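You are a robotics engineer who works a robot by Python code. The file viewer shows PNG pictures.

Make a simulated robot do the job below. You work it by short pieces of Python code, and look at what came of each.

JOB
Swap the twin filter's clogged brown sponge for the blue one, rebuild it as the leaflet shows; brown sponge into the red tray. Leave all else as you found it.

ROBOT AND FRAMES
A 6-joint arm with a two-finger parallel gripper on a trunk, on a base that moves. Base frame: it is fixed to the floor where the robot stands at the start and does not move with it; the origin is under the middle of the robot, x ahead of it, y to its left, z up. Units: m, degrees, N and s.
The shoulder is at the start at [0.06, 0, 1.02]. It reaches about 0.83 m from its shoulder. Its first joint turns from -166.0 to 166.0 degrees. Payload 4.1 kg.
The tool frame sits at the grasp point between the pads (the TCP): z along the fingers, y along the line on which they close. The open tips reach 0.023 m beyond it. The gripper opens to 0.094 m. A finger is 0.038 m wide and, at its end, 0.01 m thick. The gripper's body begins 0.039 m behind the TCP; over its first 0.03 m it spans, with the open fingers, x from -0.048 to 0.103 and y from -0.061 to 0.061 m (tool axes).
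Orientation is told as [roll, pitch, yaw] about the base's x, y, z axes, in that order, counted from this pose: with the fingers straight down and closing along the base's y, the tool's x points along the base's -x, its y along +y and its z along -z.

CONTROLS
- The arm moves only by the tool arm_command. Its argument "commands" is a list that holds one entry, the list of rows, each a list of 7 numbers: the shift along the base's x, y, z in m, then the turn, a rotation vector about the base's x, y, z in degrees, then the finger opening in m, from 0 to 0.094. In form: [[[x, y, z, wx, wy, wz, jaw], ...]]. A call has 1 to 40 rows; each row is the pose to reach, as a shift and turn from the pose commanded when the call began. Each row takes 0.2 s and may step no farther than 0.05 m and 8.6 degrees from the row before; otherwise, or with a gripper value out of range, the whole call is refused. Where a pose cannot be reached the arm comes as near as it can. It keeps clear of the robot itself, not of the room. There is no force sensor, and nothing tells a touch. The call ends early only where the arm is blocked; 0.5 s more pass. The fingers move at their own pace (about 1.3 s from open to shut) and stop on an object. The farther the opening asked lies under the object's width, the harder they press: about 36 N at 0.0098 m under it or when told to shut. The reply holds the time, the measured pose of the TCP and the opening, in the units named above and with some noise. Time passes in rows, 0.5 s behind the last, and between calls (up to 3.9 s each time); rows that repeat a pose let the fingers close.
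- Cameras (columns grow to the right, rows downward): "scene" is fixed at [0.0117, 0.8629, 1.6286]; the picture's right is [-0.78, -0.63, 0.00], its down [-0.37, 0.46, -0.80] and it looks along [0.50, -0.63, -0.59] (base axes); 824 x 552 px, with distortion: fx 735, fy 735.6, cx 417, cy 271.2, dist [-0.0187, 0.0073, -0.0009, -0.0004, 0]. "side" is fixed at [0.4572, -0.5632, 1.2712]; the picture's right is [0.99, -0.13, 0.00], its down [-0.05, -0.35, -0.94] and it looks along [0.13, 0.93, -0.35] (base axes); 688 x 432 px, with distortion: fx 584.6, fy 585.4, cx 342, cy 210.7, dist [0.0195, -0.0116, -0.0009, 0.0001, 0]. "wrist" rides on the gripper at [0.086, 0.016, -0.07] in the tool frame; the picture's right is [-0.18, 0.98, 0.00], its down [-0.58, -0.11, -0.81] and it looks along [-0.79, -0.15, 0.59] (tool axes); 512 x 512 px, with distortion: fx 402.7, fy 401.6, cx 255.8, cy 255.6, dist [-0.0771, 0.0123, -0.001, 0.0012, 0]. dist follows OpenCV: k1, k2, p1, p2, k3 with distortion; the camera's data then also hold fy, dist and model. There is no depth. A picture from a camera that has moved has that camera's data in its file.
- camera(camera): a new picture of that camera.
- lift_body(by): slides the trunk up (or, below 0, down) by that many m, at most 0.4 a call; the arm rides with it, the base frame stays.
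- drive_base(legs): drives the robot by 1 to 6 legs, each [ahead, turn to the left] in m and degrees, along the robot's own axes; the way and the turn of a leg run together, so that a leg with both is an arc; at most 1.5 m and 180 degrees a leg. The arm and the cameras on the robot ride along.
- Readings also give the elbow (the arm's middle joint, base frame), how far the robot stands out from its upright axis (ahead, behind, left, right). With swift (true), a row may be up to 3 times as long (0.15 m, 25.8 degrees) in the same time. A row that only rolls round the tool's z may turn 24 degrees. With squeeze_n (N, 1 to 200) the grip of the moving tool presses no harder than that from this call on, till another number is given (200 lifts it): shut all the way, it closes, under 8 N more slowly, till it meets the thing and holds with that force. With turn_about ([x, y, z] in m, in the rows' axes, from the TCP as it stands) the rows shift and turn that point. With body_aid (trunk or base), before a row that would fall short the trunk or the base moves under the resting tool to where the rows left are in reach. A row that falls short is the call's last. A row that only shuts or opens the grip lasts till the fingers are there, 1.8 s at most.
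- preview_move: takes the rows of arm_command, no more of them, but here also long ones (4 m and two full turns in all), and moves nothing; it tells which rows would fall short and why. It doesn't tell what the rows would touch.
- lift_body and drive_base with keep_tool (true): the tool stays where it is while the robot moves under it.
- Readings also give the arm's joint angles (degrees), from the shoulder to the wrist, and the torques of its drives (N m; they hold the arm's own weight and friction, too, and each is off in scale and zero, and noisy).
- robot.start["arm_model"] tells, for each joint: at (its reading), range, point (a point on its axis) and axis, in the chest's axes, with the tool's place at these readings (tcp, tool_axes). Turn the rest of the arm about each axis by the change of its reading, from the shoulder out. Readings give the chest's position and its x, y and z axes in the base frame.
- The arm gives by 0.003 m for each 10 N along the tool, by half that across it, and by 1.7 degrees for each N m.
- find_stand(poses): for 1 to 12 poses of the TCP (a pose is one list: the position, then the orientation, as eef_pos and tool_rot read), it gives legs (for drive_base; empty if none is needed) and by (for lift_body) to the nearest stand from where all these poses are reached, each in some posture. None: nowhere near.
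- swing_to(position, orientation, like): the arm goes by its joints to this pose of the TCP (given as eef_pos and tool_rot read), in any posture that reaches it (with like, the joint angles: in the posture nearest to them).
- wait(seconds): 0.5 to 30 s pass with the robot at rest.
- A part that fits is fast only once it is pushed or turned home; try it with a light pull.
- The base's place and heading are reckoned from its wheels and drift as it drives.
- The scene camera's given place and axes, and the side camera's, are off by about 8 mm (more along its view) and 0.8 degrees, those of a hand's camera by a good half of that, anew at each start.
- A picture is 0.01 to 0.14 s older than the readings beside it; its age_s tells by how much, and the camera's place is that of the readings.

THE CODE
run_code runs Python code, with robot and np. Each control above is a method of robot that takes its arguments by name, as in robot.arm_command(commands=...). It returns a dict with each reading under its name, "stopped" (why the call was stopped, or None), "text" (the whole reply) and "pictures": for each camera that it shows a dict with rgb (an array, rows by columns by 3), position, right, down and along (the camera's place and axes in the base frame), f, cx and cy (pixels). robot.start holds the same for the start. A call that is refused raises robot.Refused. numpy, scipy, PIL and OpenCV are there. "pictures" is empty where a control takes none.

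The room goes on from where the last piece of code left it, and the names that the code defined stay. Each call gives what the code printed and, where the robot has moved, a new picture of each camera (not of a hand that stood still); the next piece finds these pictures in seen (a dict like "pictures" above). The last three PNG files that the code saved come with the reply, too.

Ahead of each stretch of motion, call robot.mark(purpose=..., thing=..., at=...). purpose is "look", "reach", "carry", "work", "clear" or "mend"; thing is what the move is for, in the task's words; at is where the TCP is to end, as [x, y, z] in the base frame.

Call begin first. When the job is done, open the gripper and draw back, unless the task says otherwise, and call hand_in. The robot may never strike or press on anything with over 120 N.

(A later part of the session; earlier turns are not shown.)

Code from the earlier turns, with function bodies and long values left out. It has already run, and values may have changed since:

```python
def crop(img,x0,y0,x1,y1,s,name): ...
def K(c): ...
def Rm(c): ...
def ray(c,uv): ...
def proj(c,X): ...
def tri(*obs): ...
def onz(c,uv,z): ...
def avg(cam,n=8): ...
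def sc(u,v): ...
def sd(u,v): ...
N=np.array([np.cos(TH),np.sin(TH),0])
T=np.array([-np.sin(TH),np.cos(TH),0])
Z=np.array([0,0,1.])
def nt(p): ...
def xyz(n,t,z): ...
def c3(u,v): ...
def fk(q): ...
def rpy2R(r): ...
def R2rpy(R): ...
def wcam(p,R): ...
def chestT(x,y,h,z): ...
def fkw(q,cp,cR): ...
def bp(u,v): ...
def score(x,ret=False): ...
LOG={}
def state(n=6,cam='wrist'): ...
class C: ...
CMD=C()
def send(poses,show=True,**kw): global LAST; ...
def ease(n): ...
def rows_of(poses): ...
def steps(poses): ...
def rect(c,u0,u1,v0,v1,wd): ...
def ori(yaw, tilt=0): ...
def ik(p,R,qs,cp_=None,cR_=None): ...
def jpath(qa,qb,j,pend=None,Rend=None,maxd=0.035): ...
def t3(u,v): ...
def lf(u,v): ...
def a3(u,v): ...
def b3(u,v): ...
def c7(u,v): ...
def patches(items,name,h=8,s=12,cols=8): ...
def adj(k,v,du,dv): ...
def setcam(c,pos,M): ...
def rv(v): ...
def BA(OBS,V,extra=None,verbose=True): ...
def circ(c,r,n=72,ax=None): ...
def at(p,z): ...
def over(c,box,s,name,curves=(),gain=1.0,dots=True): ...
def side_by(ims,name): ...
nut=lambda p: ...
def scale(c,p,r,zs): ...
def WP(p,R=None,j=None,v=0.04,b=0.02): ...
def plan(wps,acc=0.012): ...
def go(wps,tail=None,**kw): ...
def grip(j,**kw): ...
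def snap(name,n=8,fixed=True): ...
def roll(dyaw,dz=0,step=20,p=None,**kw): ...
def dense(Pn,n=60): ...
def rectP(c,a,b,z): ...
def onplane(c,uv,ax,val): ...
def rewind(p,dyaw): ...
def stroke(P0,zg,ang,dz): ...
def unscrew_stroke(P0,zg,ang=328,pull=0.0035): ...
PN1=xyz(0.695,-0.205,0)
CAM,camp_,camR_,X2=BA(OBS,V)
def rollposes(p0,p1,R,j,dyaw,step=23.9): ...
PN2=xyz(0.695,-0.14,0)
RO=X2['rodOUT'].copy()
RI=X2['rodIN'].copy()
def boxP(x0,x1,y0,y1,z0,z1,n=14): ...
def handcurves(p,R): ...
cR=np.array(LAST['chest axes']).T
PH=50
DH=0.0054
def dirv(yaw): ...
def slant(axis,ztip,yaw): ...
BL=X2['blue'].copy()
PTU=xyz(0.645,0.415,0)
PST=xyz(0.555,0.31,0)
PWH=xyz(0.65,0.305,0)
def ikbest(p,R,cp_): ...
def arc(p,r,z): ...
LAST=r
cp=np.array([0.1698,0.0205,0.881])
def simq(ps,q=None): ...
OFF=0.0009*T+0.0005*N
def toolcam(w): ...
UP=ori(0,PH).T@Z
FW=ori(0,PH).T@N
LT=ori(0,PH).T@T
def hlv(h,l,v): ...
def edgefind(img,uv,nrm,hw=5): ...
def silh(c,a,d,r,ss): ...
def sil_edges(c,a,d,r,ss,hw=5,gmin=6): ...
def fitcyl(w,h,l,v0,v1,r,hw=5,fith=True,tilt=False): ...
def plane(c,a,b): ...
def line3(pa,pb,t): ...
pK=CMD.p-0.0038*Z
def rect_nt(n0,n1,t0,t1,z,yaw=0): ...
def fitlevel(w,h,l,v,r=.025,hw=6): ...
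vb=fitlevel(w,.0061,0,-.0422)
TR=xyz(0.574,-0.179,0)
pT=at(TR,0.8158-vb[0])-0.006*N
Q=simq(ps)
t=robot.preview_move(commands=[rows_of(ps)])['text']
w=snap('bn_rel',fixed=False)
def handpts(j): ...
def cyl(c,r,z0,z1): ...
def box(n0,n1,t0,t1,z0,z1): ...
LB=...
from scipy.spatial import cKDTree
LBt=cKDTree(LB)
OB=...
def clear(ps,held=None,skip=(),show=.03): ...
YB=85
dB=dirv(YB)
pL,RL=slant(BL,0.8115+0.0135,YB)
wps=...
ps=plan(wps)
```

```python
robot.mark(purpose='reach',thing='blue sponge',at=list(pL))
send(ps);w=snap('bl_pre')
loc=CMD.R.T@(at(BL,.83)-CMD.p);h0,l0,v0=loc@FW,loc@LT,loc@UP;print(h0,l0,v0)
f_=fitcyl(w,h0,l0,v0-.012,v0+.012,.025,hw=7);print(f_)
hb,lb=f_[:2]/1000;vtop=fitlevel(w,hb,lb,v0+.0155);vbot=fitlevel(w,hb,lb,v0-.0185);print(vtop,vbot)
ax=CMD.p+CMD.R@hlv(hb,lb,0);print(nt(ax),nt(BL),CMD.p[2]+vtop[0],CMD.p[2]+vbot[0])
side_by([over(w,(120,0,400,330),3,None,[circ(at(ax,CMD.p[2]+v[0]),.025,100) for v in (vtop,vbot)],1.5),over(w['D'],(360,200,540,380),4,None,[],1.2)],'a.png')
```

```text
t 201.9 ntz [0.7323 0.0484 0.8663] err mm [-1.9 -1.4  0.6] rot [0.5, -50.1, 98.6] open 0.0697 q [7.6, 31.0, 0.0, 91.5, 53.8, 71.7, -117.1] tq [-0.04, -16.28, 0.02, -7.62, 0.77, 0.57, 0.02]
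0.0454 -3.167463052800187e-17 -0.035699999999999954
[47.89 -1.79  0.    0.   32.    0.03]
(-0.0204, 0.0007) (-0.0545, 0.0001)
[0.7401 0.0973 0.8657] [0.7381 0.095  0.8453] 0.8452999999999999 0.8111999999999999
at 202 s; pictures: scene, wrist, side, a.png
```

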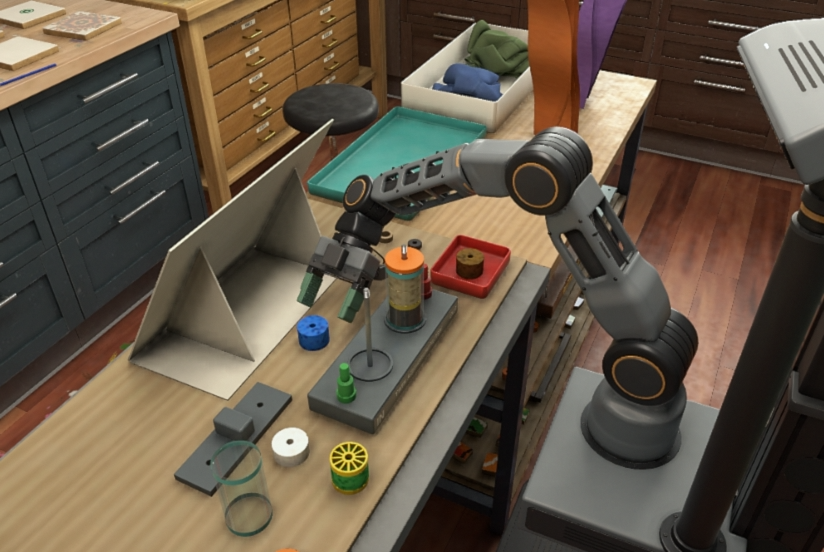

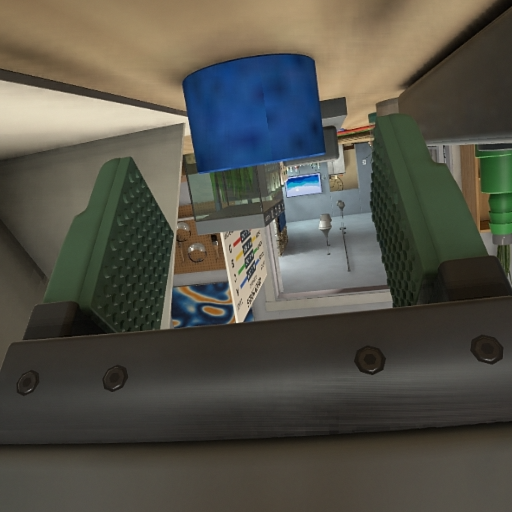

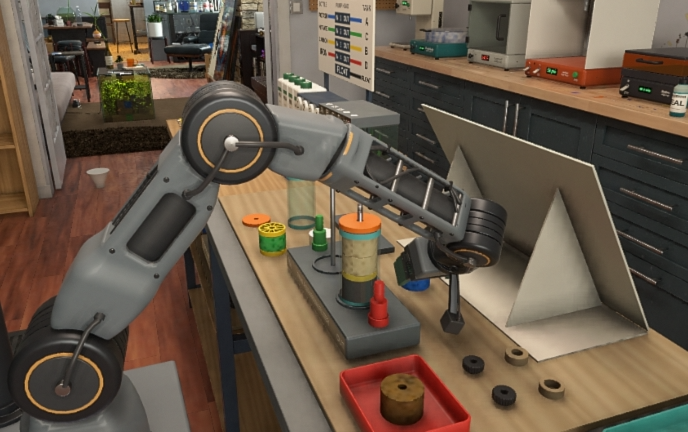

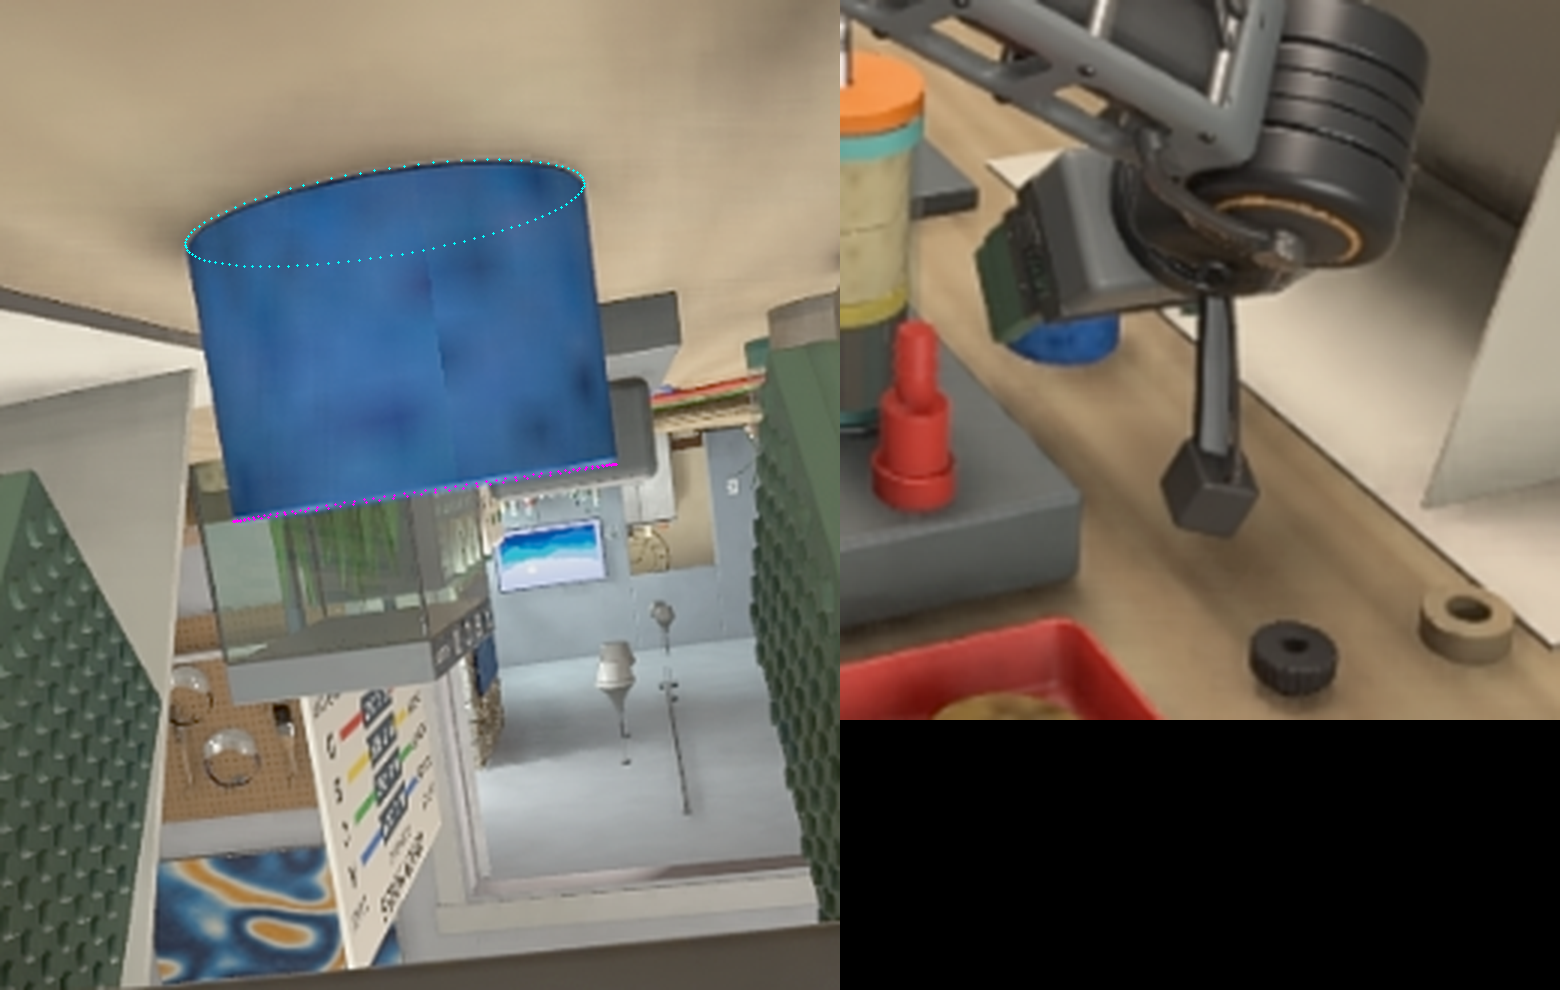

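```python
BL2=ax.copy();pL=at(BL2,0.8538)-0.0063*dB
go([WP(pL-0.015*dB+0.002*Z,v=0.015,b=0.005),WP(pL,None,0.062,v=0.008)],tail=0.0,squeeze_n=20)
w=snap('bl_grip',fixed=False)
print(fitcyl(w,.0063,0,-.041,-.034,.025),fitlevel(w,.0063,0,-.0425),fitlevel(w,.0063,0,-.0085))
HELD=np.array([hlv(.0063+.025*np.cos(a),.025*np.sin(a),v) for a in np.linspace(0,6.28,16) for v in (-.0427,-.0085)])
pI=at(RI+OFF,1.046)-DH*N
wps=[WP(pL+0.05*Z,v=0.02,b=0.02),WP(xyz(0.725,0.095,1.03),ori(72,PH),b=0.03),WP(xyz(0.68,0.125,1.085),ori(40,PH),b=0.03),WP(at(pI,1.075),ori(0,PH),b=0.012),WP(pI,v=0.01)]
ps=plan(wps);clear(ps,HELD,skip=('blue',));print(robot.preview_move(commands=[rows_of(ps)])['text'])
```

```text
t 204.2 ntz [0.7378 0.0909 0.8536] err mm [-1.7 -0.2 -0.2] rot [0.3, -50.2, 98.8] open 0.0491 q [2.7, 32.4, 0.0, 91.5, 56.1, 67.5, -116.0] tq [0.15, -16.54, -0.02, -7.42, 0.76, 0.4, 0.0]
[ 4.99 -0.15  0.    0.   32.    0.02] (-0.0422, 0.0002) (-0.0081, 0.0005)
rows 20 min [ -34.  -15.    0.   87.  -41.   34. -116.] max [  3.  32.   0. 117.  56.  71.  56.] step [ 4.9  4.8  0.   3.7 16.7  6.5 21.8]
{'table': (0.011, 0), 'base': (0.027, 0), 'OUT': (0.018, 0), 'rodO': (0.024, 0), 'rodI': (0.02, 19)}
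every row is in reach
at 204 s; pictures: scene, wrist, side
```

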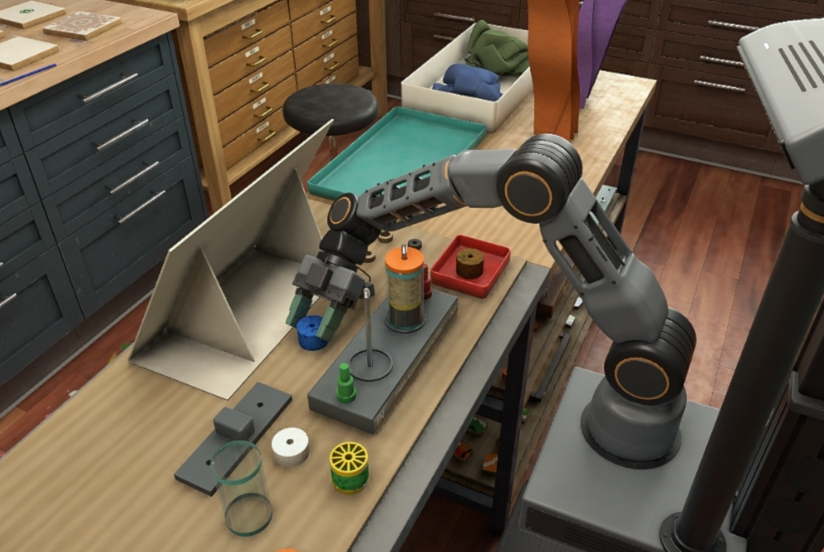

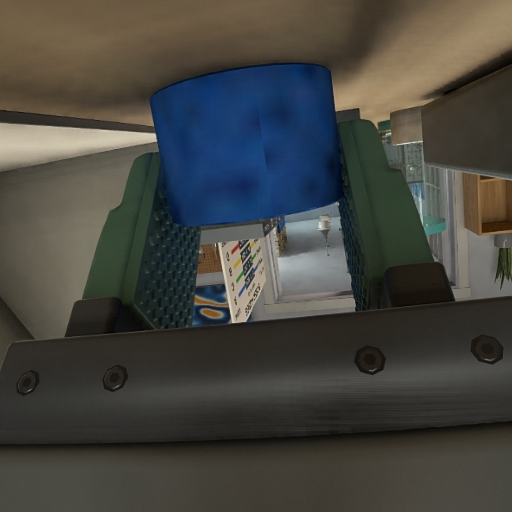

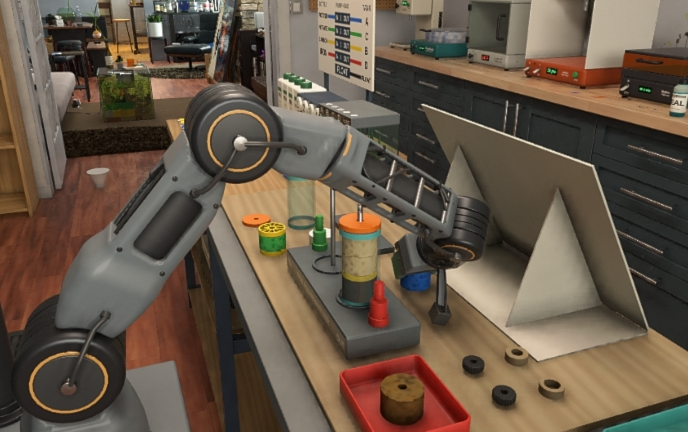

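```python
pI=pI+0.001*N
robot.mark(purpose='carry',thing='blue sponge',at=list(at(pI,0.891)))
wps=[WP(pL+0.05*Z,v=0.02,b=0.02),WP(xyz(0.725,0.095,1.03),ori(72,PH),b=0.03),WP(xyz(0.68,0.125,1.085),ori(40,PH),b=0.03),WP(at(pI,1.075),ori(0,PH),b=0.012),WP(pI,v=0.01)]
go(wps)
w=snap('bl_up',n=12)
def sidefit(c,ax,r,z0,z1,hw=3):
    # sideways offset (along the picture's right) of an upright cylinder, in mm along n
    E=sil_edges(c,at(ax,(z0+z1)/2),Z,r,np.linspace(z0-z1,z1-z0,10)/2,hw,3);ds=np.array([ray(c,e)[1] for e in E]);n_=np.cross(ds,Z);n_/=np.linalg.norm(n_,axis=1)[:,None]
    d=n_@(ax-c['position']);a,b=np.median(d[d>0]),np.median(d[d<0]);return round(-(a+b)/2/np.mean(n_@N)*1000,2),round((a-b)*1000,1)
def tipfit(w,h):
    c=toolcam(w);best=None
    return None
for k in ('bn_up','bl_up'):
    u=LOG[k];zb=u['cmd'][0][2]-.042
    print(k,'part',fitcyl(u,.0055,0,-.041,-.034,.025),'side part',sidefit(u['D'],RI,.025,zb+.003,zb+.011),'side rod',sidefit(u['D'],RI,.004,.96,.983))
def rodline(h,l,v0,v1): return np.concatenate(silh(toolcam(w),hlv(h,l,0),UP,.004,np.linspace(v0,v1,20)))
side_by([over(toolcam(LOG['bn_up']),(130,0,360,130),3,None,[rodline(.0061,-.00007,-.07,-.04)],1.5),over(toolcam(w),(130,0,360,130),3,None,[rodline(.005,-.00015,-.07,-.04)],1.5)],'a.png')
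side_by([over(LOG[k]['D'],(305,145,365,205),11,None,[],1.2) for k in ('bn_up','bl_up')],'b.png')
```

```text
t 208.6 ntz [0.6041 0.1409 1.047 ] err mm [-2.2 -1.   1. ] rot [0.0, -50.0, 14.2] open 0.049 q [-34.0, -15.3, 0.0, 116.8, -40.3, 41.3, 55.9] tq [0.31, -5.91, -0.07, -9.29, -0.34, -0.44, -0.09]
bn_up part [ 6.08 -0.07  0.    0.   32.    0.02] side part (np.float64(1.36), np.float64(54.1)) side rod (np.float64(0.02), np.float64(2.6))
bl_up part [ 4.69 -0.14  0.    0.   32.    0.02] side part (np.float64(2.49), np.float64(54.6)) side rod (np.float64(0.02), np.float64(2.6))
at 209 s; pictures: scene, wrist, side, a.png, b.png
```

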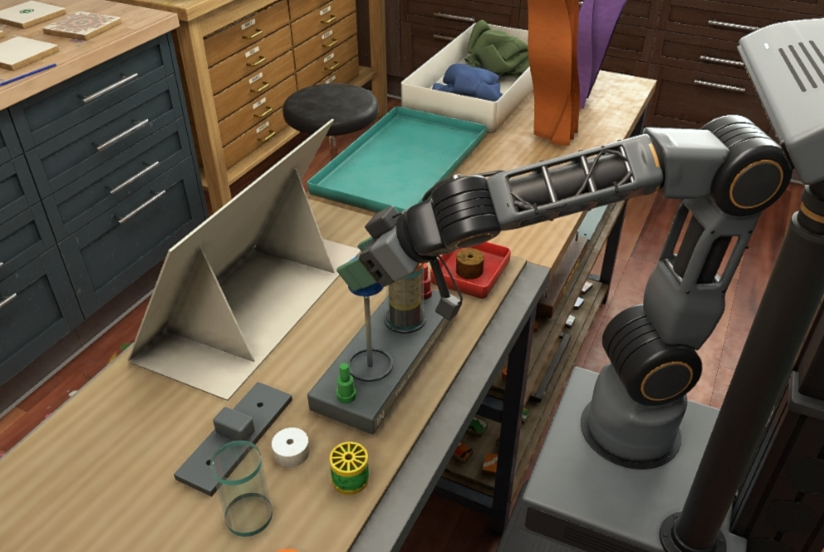

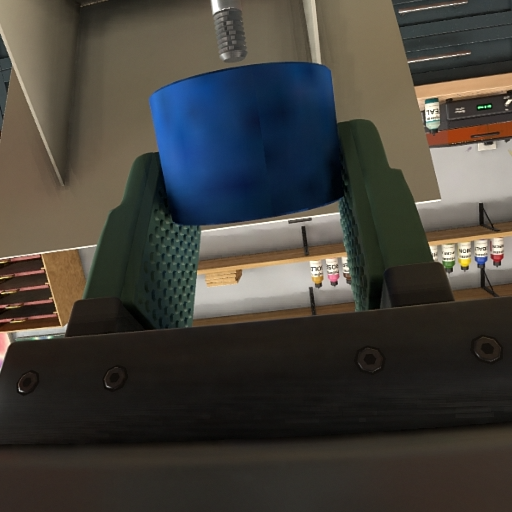

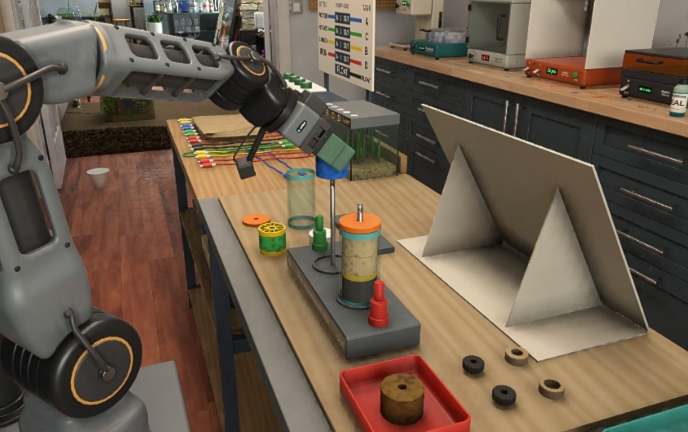

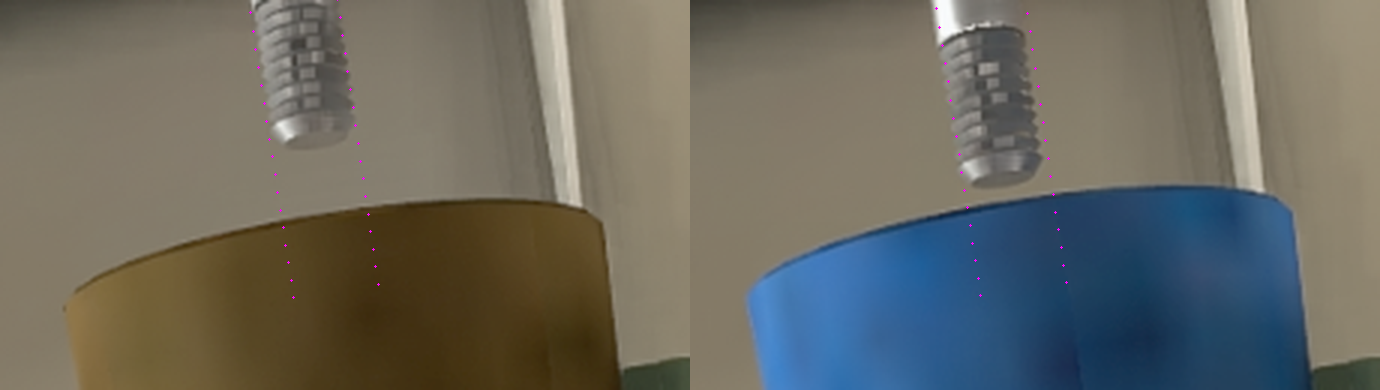

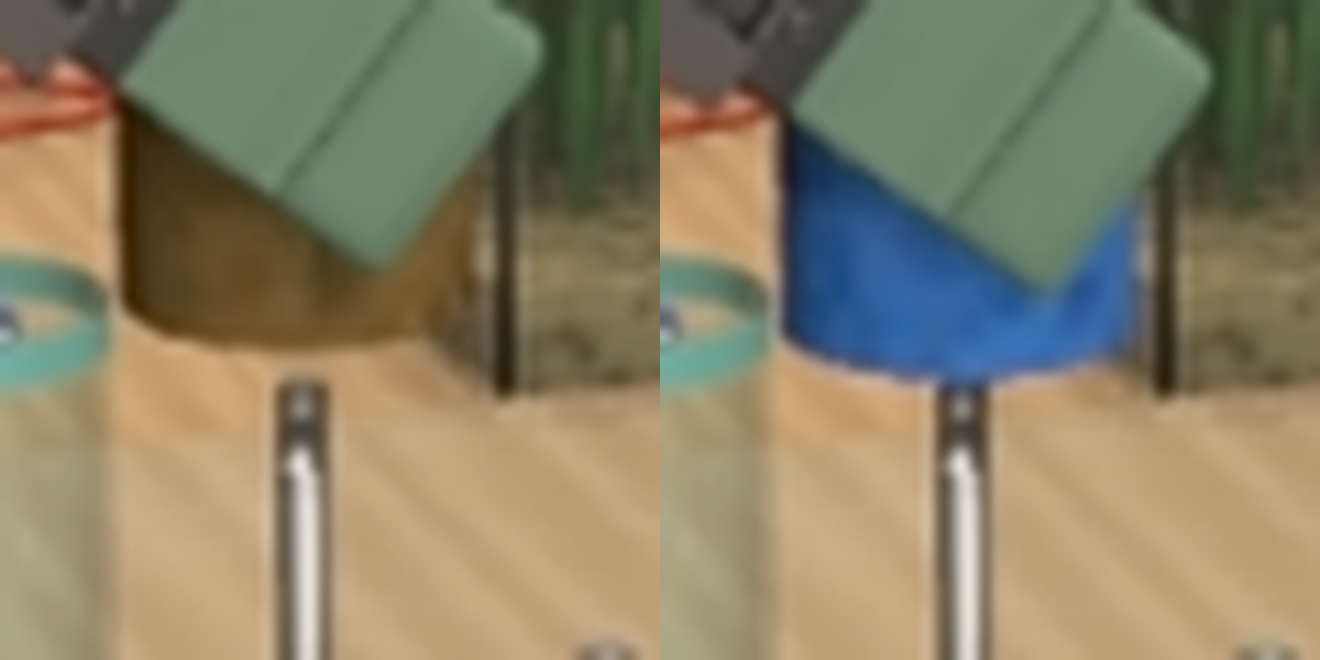

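```python
pI=pI+0.0003*N-0.0002*T
r=go([WP(at(pI,1.031),v=0.005)])
ez=r['eef_pos'][2]-CMD.p[2]
if ez<0.0035:
    r=go([WP(at(pI-0.0003*N,0.905),v=0.014,b=0.003),WP(at(pI-0.0003*N,0.8905),v=0.005)])
w=snap('bl_down')
side_by([over(LOG['bn_grip'],(100,0,400,330),2,None,[],1.5),over(w,(100,0,400,330),2,None,[],1.5)],'a.png')
print(fitlevel(w,.005,0,-.0085))
```

```text
t 209.9 ntz [0.6067 0.1416 1.0313] err mm [ 0.1 -0.1  0.3] rot [-0.1, -50.0, 14.2] open 0.049 q [-33.8, -14.8, 0.0, 118.8, -42.1, 39.3, 58.2] tq [0.59, -6.13, -0.02, -9.15, -0.46, -0.46, -0.05]
t 212.8 ntz [0.606  0.1403 0.8929] err mm [-0.3 -1.5  2.4] rot [0.2, -50.0, 14.0] open 0.049 q [-33.9, -5.0, 0.0, 135.2, -79.7, 25.7, 101.8] tq [0.02, -6.92, 0.0, -6.94, -0.13, 0.15, -0.07]
(-0.0086, 0.0004)
at 213 s; pictures: scene, wrist, side, a.png
```

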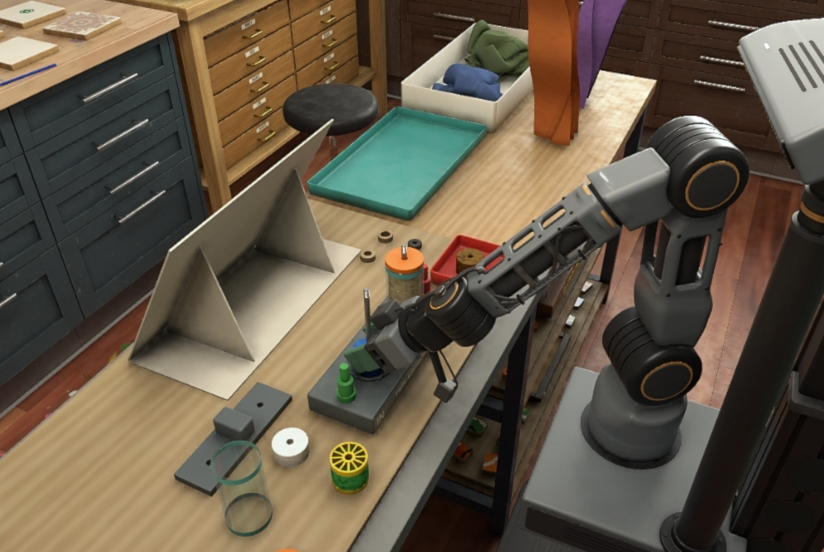

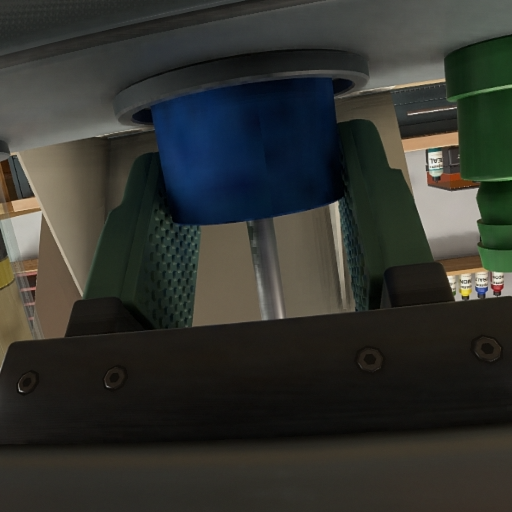

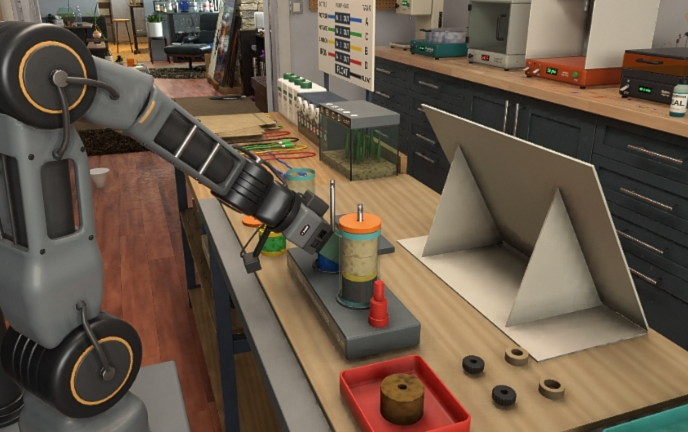

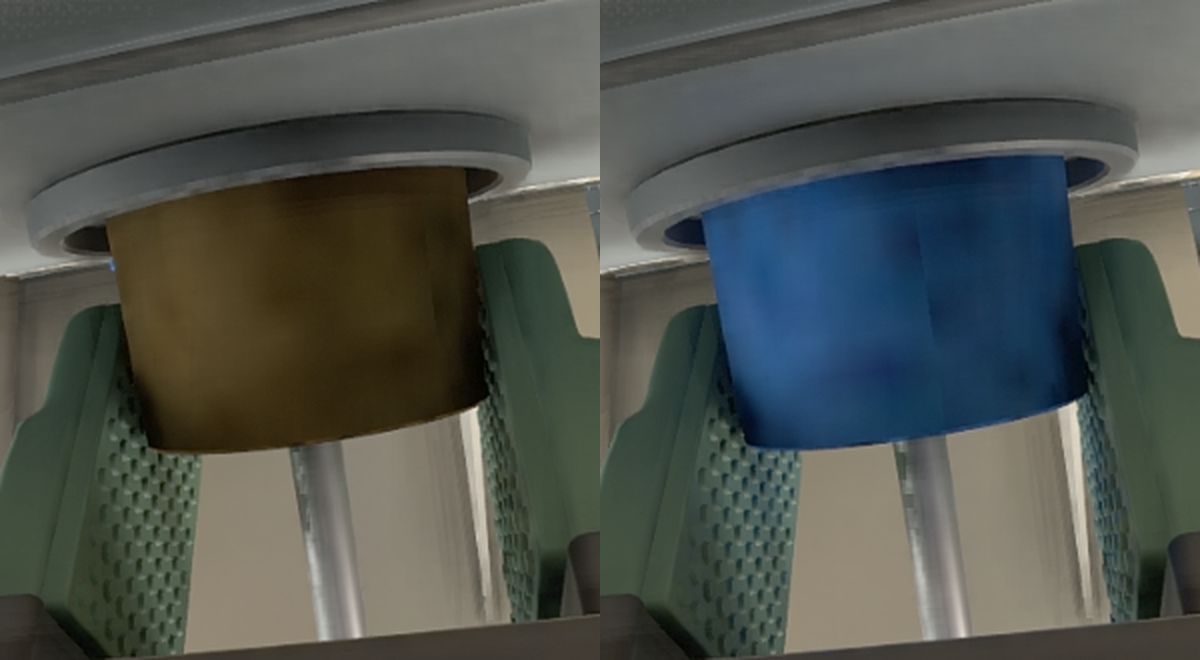

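```python
robot.mark(purpose='clear',thing='blue sponge',at=list(CMD.p-0.06*N+0.025*Z))
grip(0.062);w=snap('bl_rel',fixed=False);p0=CMD.p.copy()
print(fitcyl(w,.005,0,-.034,-.012,.025),fitlevel(w,.005,0,-.0085))
OB['blue']=cyl(RI,.025,.8,.883)
pK2=pK-0.0004*Z
wps=[WP(p0-0.02*N+0.004*Z,v=0.012,b=0.005),WP(p0-0.06*N+0.028*Z,None,0.066,b=0.015),WP(xyz(0.527,0.26,0.925),b=0.03),WP(pK2-0.035*N+0.045*Z,b=0.012),WP(pK2-0.012*N+0.012*Z,v=0.015,b=0.004),WP(pK2,None,0.063,v=0.006)]
ps=plan(wps);clear(ps);print(robot.preview_move(commands=[rows_of(ps)])['text'])
robot.mark(purpose='reach',thing='grids and green sponge',at=list(pK2))
send(ps);w=snap('st_pre3')
print('grid',fitcyl(w,.0063,0,-.029,-.023,.025),'green',fitcyl(w,.0063,0,-.019,.004,.025),'top',fitcyl(w,.0063,0,.011,.016,.025))
print('grid top: now',fitlevel(w,.0063,0,-.022),'as first gripped',fitlevel(LOG['st_grip'],.0063,0,-.022))
side_by([over(LOG['bl_rel'],(100,0,400,330),2,None,[],1.5),over(w,(100,0,400,330),2,None,[],1.5)],'a.png')
```

```text
t 213.6 ntz [0.6055 0.1408 0.891 ] err mm [-0.8 -0.9  0.5] rot [0.2, -50.0, 14.0] open 0.0618 q [-33.9, -4.9, 0.0, 135.3, -80.1, 25.7, 102.3] tq [0.47, -7.46, 0.08, -7.99, -0.27, 0.18, -0.04]
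[ 4.97 -0.17  0.    0.   32.    0.03] (-0.0075, 0.0001)
rows 15 min [-65. -16.   0. 120. -80.  26.  94.] max [-34.  16.   0. 140. -65.  49. 119.] step [6.8 5.5 0.  5.  5.4 5.1 4.5]
{'table': (0.0, 14), 'gray': (0.015, 14), 'base': (0.01, 0), 'rodI': (0.015, 0), 'green': (0.01, 0), 'blue': (0.005, 0), 'stack': (0.007, 14)}
every row is in reach
t 217.2 ntz [0.5489 0.309  0.8417] err mm [-0.7 -1.  -0.1] rot [-0.1, -50.2, 14.1] open 0.0623 q [-61.1, 15.5, 0.0, 120.6, -75.4, 44.0, 119.2] tq [0.28, -12.99, -0.04, -6.67, -0.5, 0.41, -0.05]
grid [ 6.64  0.68 -0.    0.   32.    0.05] green [ 6.48  0.72  0.   -0.   32.    0.02] top [ 6.48  0.71  0.    0.   32.    0.03]
grid top: now (-0.0216, 0.0003) as first gripped (-0.0222, 0.0)
at 217 s; pictures: scene, wrist, side, a.png
```

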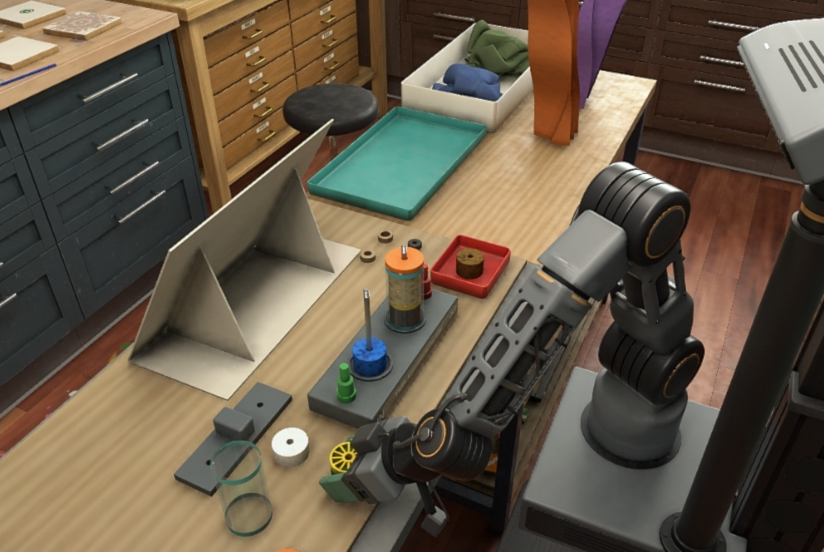

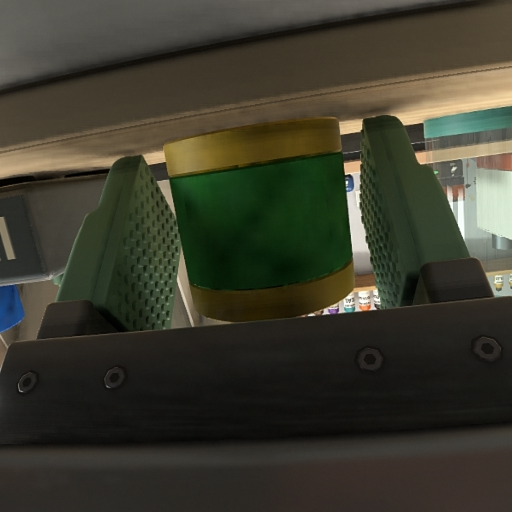

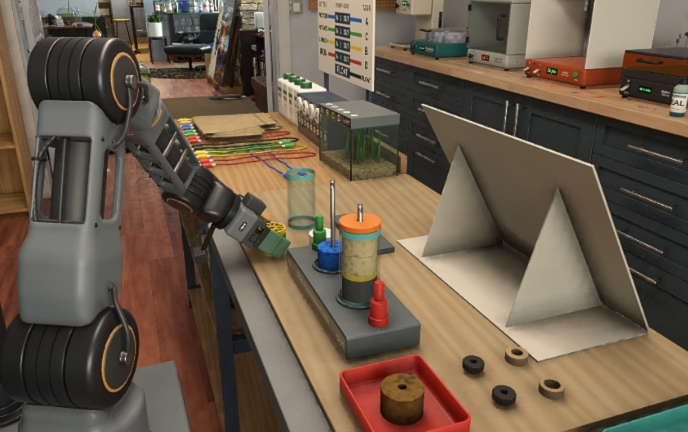

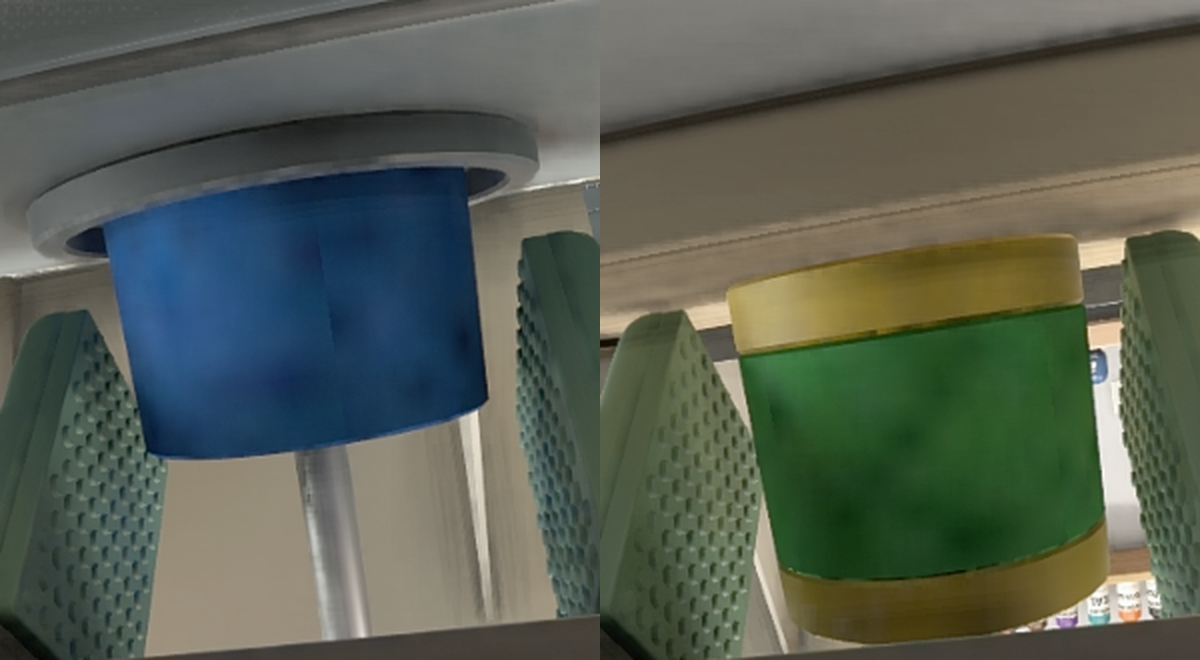

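```python
del OB['stack']
p1=CMD.p+0.0003*Z+0.0007*T+0.0002*N
send([(p1,CMD.R,0.06),(p1,CMD.R,0.0)],squeeze_n=25)
w=snap('st_grip2',fixed=False)
g2=fitlevel(w,.0063,0,-.022);print(g2,LAST['opening'])
HELD=np.array([hlv(.0063+.025*np.cos(a),.025*np.sin(a),v) for a in np.linspace(0,6.28,16) for v in (-.0302,.018)])
pI=at(RI+OFF,1.0335)-DH*N-0.0002*T
robot.mark(purpose='carry',thing='grids and green sponge',at=list(at(pI,0.913)))
wps=[WP(p1+0.03*Z,v=0.012,b=0.005),WP(at(p1,0.99),v=0.035,b=0.04),WP(xyz(0.585,0.205,1.06),b=0.025),WP(at(pI,1.058),b=0.012),WP(pI,v=0.01)]
ps=plan(wps);clear(ps,HELD)
if abs(g2[0]+.022)<.001:
    send(ps);w=snap('st_up2',n=12)
    side_by([over(toolcam(LOG['st_up']),(130,20,360,330),3,None,[rodline(.0063,-.0001,-.07,-.03)],1.5),over(toolcam(w),(130,20,360,330),3,None,[rodline(.0063,-.0001,-.07,-.03)],1.5)],'a.png')
    side_by([over(LOG[k]['D'],(305,135,365,205),11,None,[],1.2) for k in ('st_up','st_up2')],'b.png')
    for k in ('st_up','st_up2'): print(k,fitcyl(LOG[k],.0063,0,-.029,-.0275,.025),fitlevel(LOG[k],.0063,0,-.022),fitlevel(LOG[k],.0063,0,.0183),fitcyl(LOG[k],.0063,0,-.064,-.053,.004,fith=False))
```

```text
t 218.4 ntz [0.5487 0.3109 0.8429] err mm [-1.1  0.2  0.8] rot [-0.1, -50.1, 14.1] open 0.0492 q [-61.1, 15.4, 0.0, 120.5, -75.2, 44.1, 118.9] tq [-0.21, -11.89, -0.03, -7.03, -0.44, 0.45, -0.04]
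(-0.0225, 0.0003) 0.0492
rows 15 min [-61. -15.   0. 110. -75.  40.  56.] max [-34.  15.   0. 120. -40.  54. 119.] step [5.6 4.4 0.  3.2 4.3 3.4 7.5]
{'table': (0.01, 0), 'gray': (0.022, 0), 'rodI': (0.007, 14)}
t 221.9 ntz [0.6034 0.142  1.0346] err mm [-1.9  0.3  1.1] rot [0.2, -50.2, 13.7] open 0.0491 q [-34.5, -15.2, 0.0, 118.8, -42.6, 40.1, 59.1] tq [-0.05, -6.63, 0.16, -9.0, -0.37, -0.39, -0.05]
st_up [ 5.1   0.3  -0.   -0.   32.    0.02] (-0.0222, 0.0) (0.0171, 0.0007) [ 6.3  -0.17 -0.   -0.   31.    0.12]
st_up2 [ 5.95  0.33 -0.   -0.   32.    0.01] (-0.0226, 0.0002) (0.0176, 0.0011) [ 6.3  -1.42  0.    0.   28.    0.06]
at 222 s; pictures: scene, wrist, side, a.png, b.png
```

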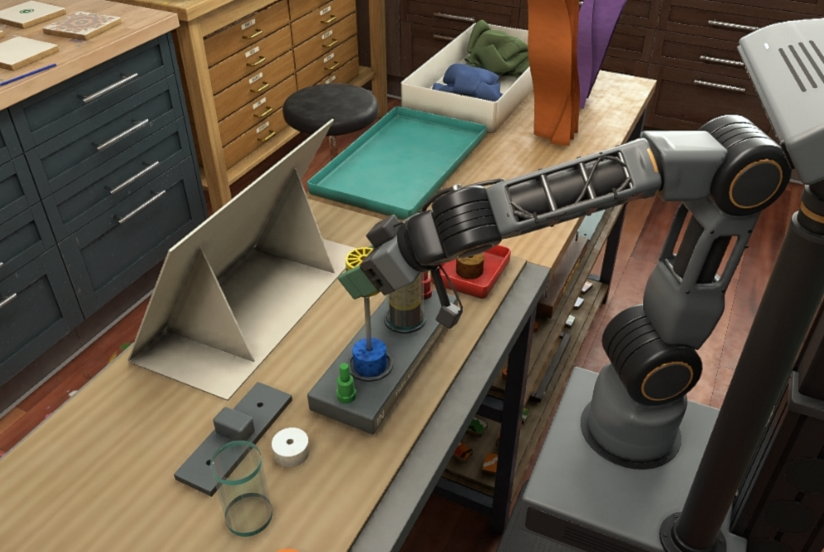

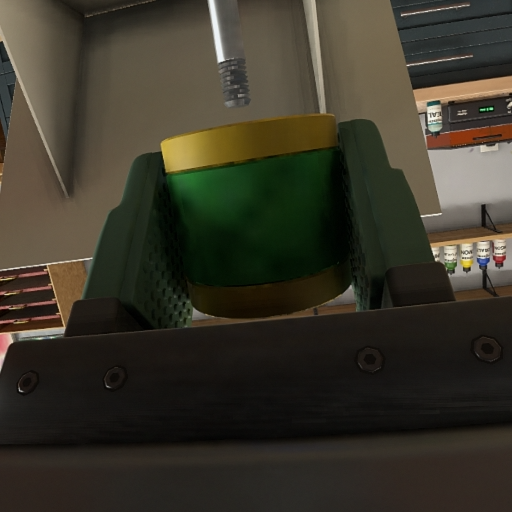

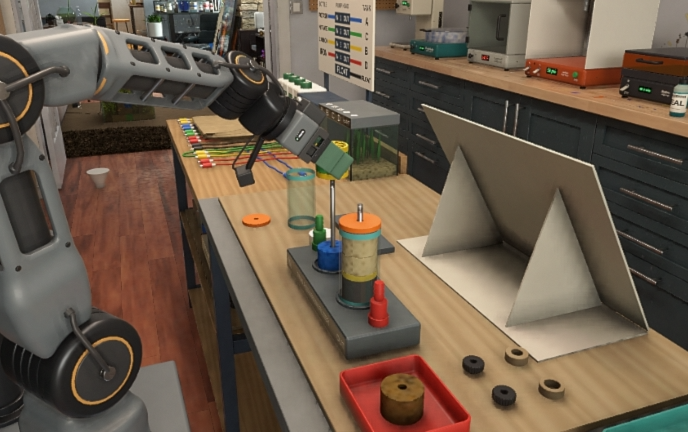

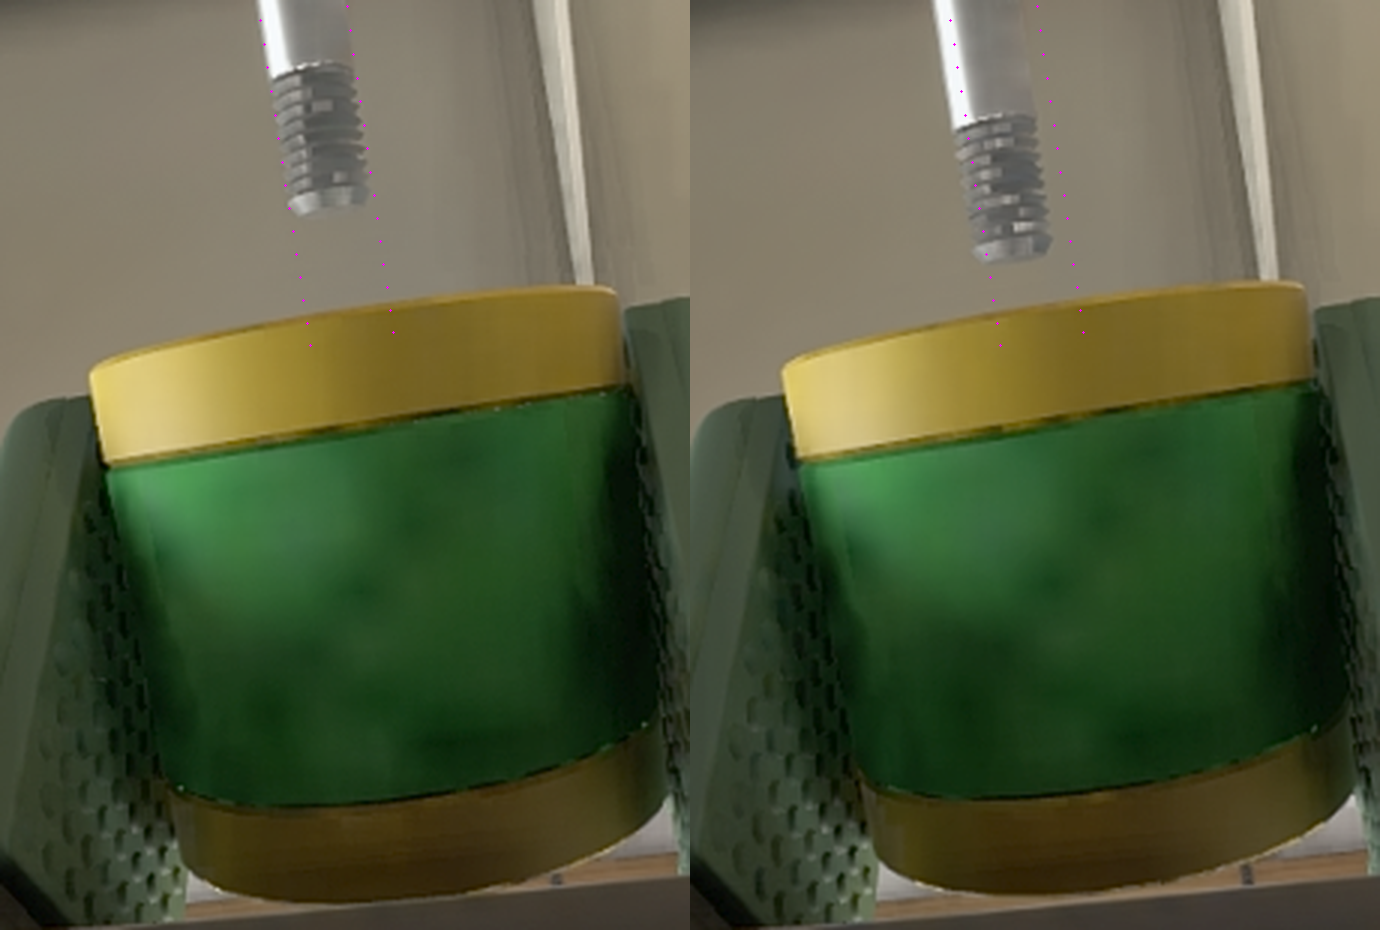

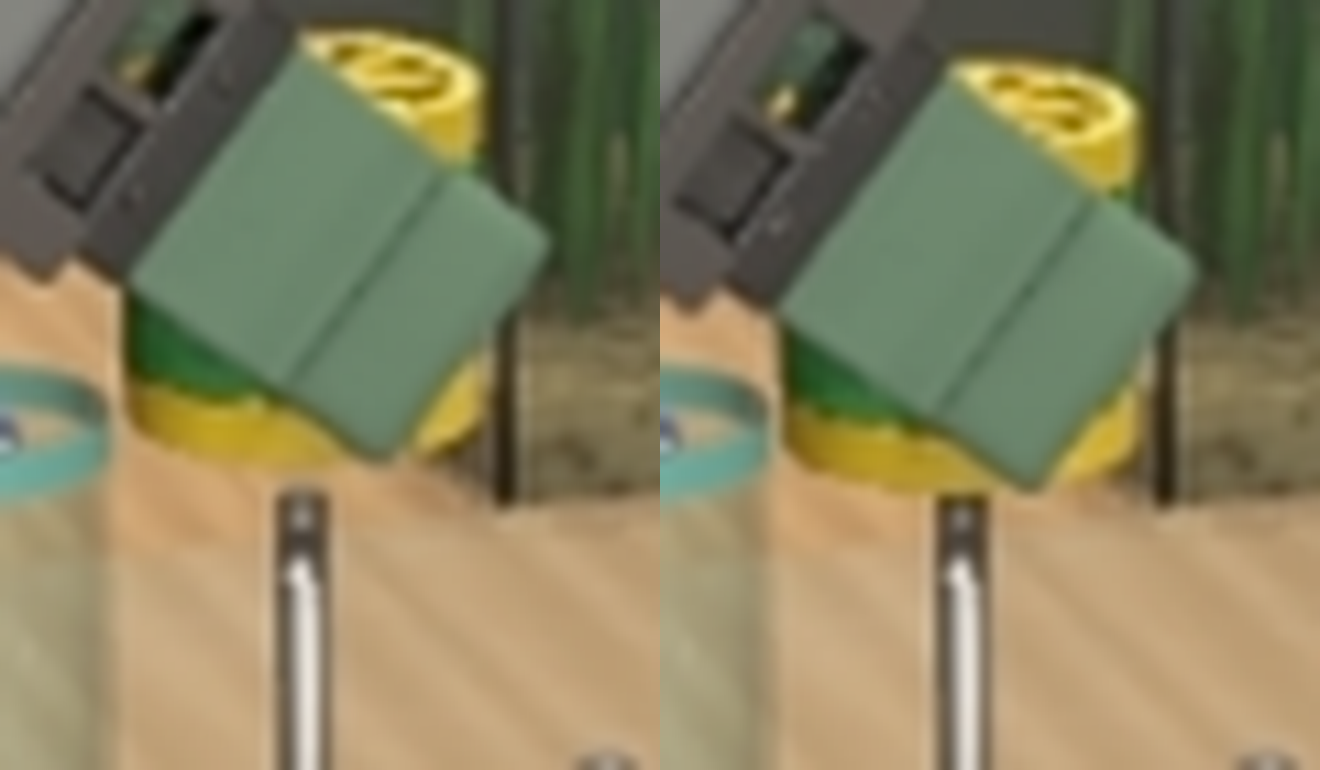

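```python
pI=pI-0.0011*T+0.0002*N
go([WP(at(pI,1.0298),v=0.003)]);w=snap('st_up3')
fr=fitcyl(w,.0063,0,-.064,-.050,.004,fith=False);print(fr)
side_by([over(toolcam(w),(130,20,360,230),3,None,[rodline(.0063,-.0001,-.07,-.03)],1.5),over(w['D'],(305,135,365,195),11,None,[],1.2)],'a.png')
if abs(fr[1]+.1)<.65:
    r=go([WP(at(pI,1.018),v=0.004)])
    if r['eef_pos'][2]-CMD.p[2]<0.0035:
        r=go([WP(at(pI,0.972),v=0.007)])
    w=snap('st_in')
    side_by([over(toolcam(w),(130,0,380,330),3,None,[],1.5),over(w['D'],(295,155,375,255),9,None,[],1.2)],'b.png')
```

```text
t 222.7 ntz [0.6041 0.1411 1.0306] err mm [-1.5  0.4  0.8] rot [0.2, -50.2, 13.7] open 0.0491 q [-34.2, -15.0, 0.0, 119.4, -43.0, 39.3, 59.5] tq [-0.32, -6.66, -0.05, -9.05, -0.52, -0.56, -0.02]
[ 6.3  -0.47  0.    0.   31.    0.07]
t 223.7 ntz [0.6042 0.1403 1.019 ] err mm [-1.3 -0.3  1. ] rot [0.2, -50.2, 13.7] open 0.0491 q [-34.1, -14.8, 0.0, 121.1, -44.7, 37.8, 61.7] tq [0.22, -6.18, -0.1, -8.85, -0.44, -0.47, -0.05]
t 225.5 ntz [0.6036 0.1396 0.9726] err mm [-1.9 -1.   0.6] rot [0.1, -50.2, 13.9] open 0.0491 q [-34.0, -12.6, 0.0, 127.4, -53.9, 32.2, 72.8] tq [0.34, -6.46, -0.08, -8.55, -0.47, -0.34, 0.0]
at 225 s; pictures: scene, wrist, side, a.png, b.png
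```

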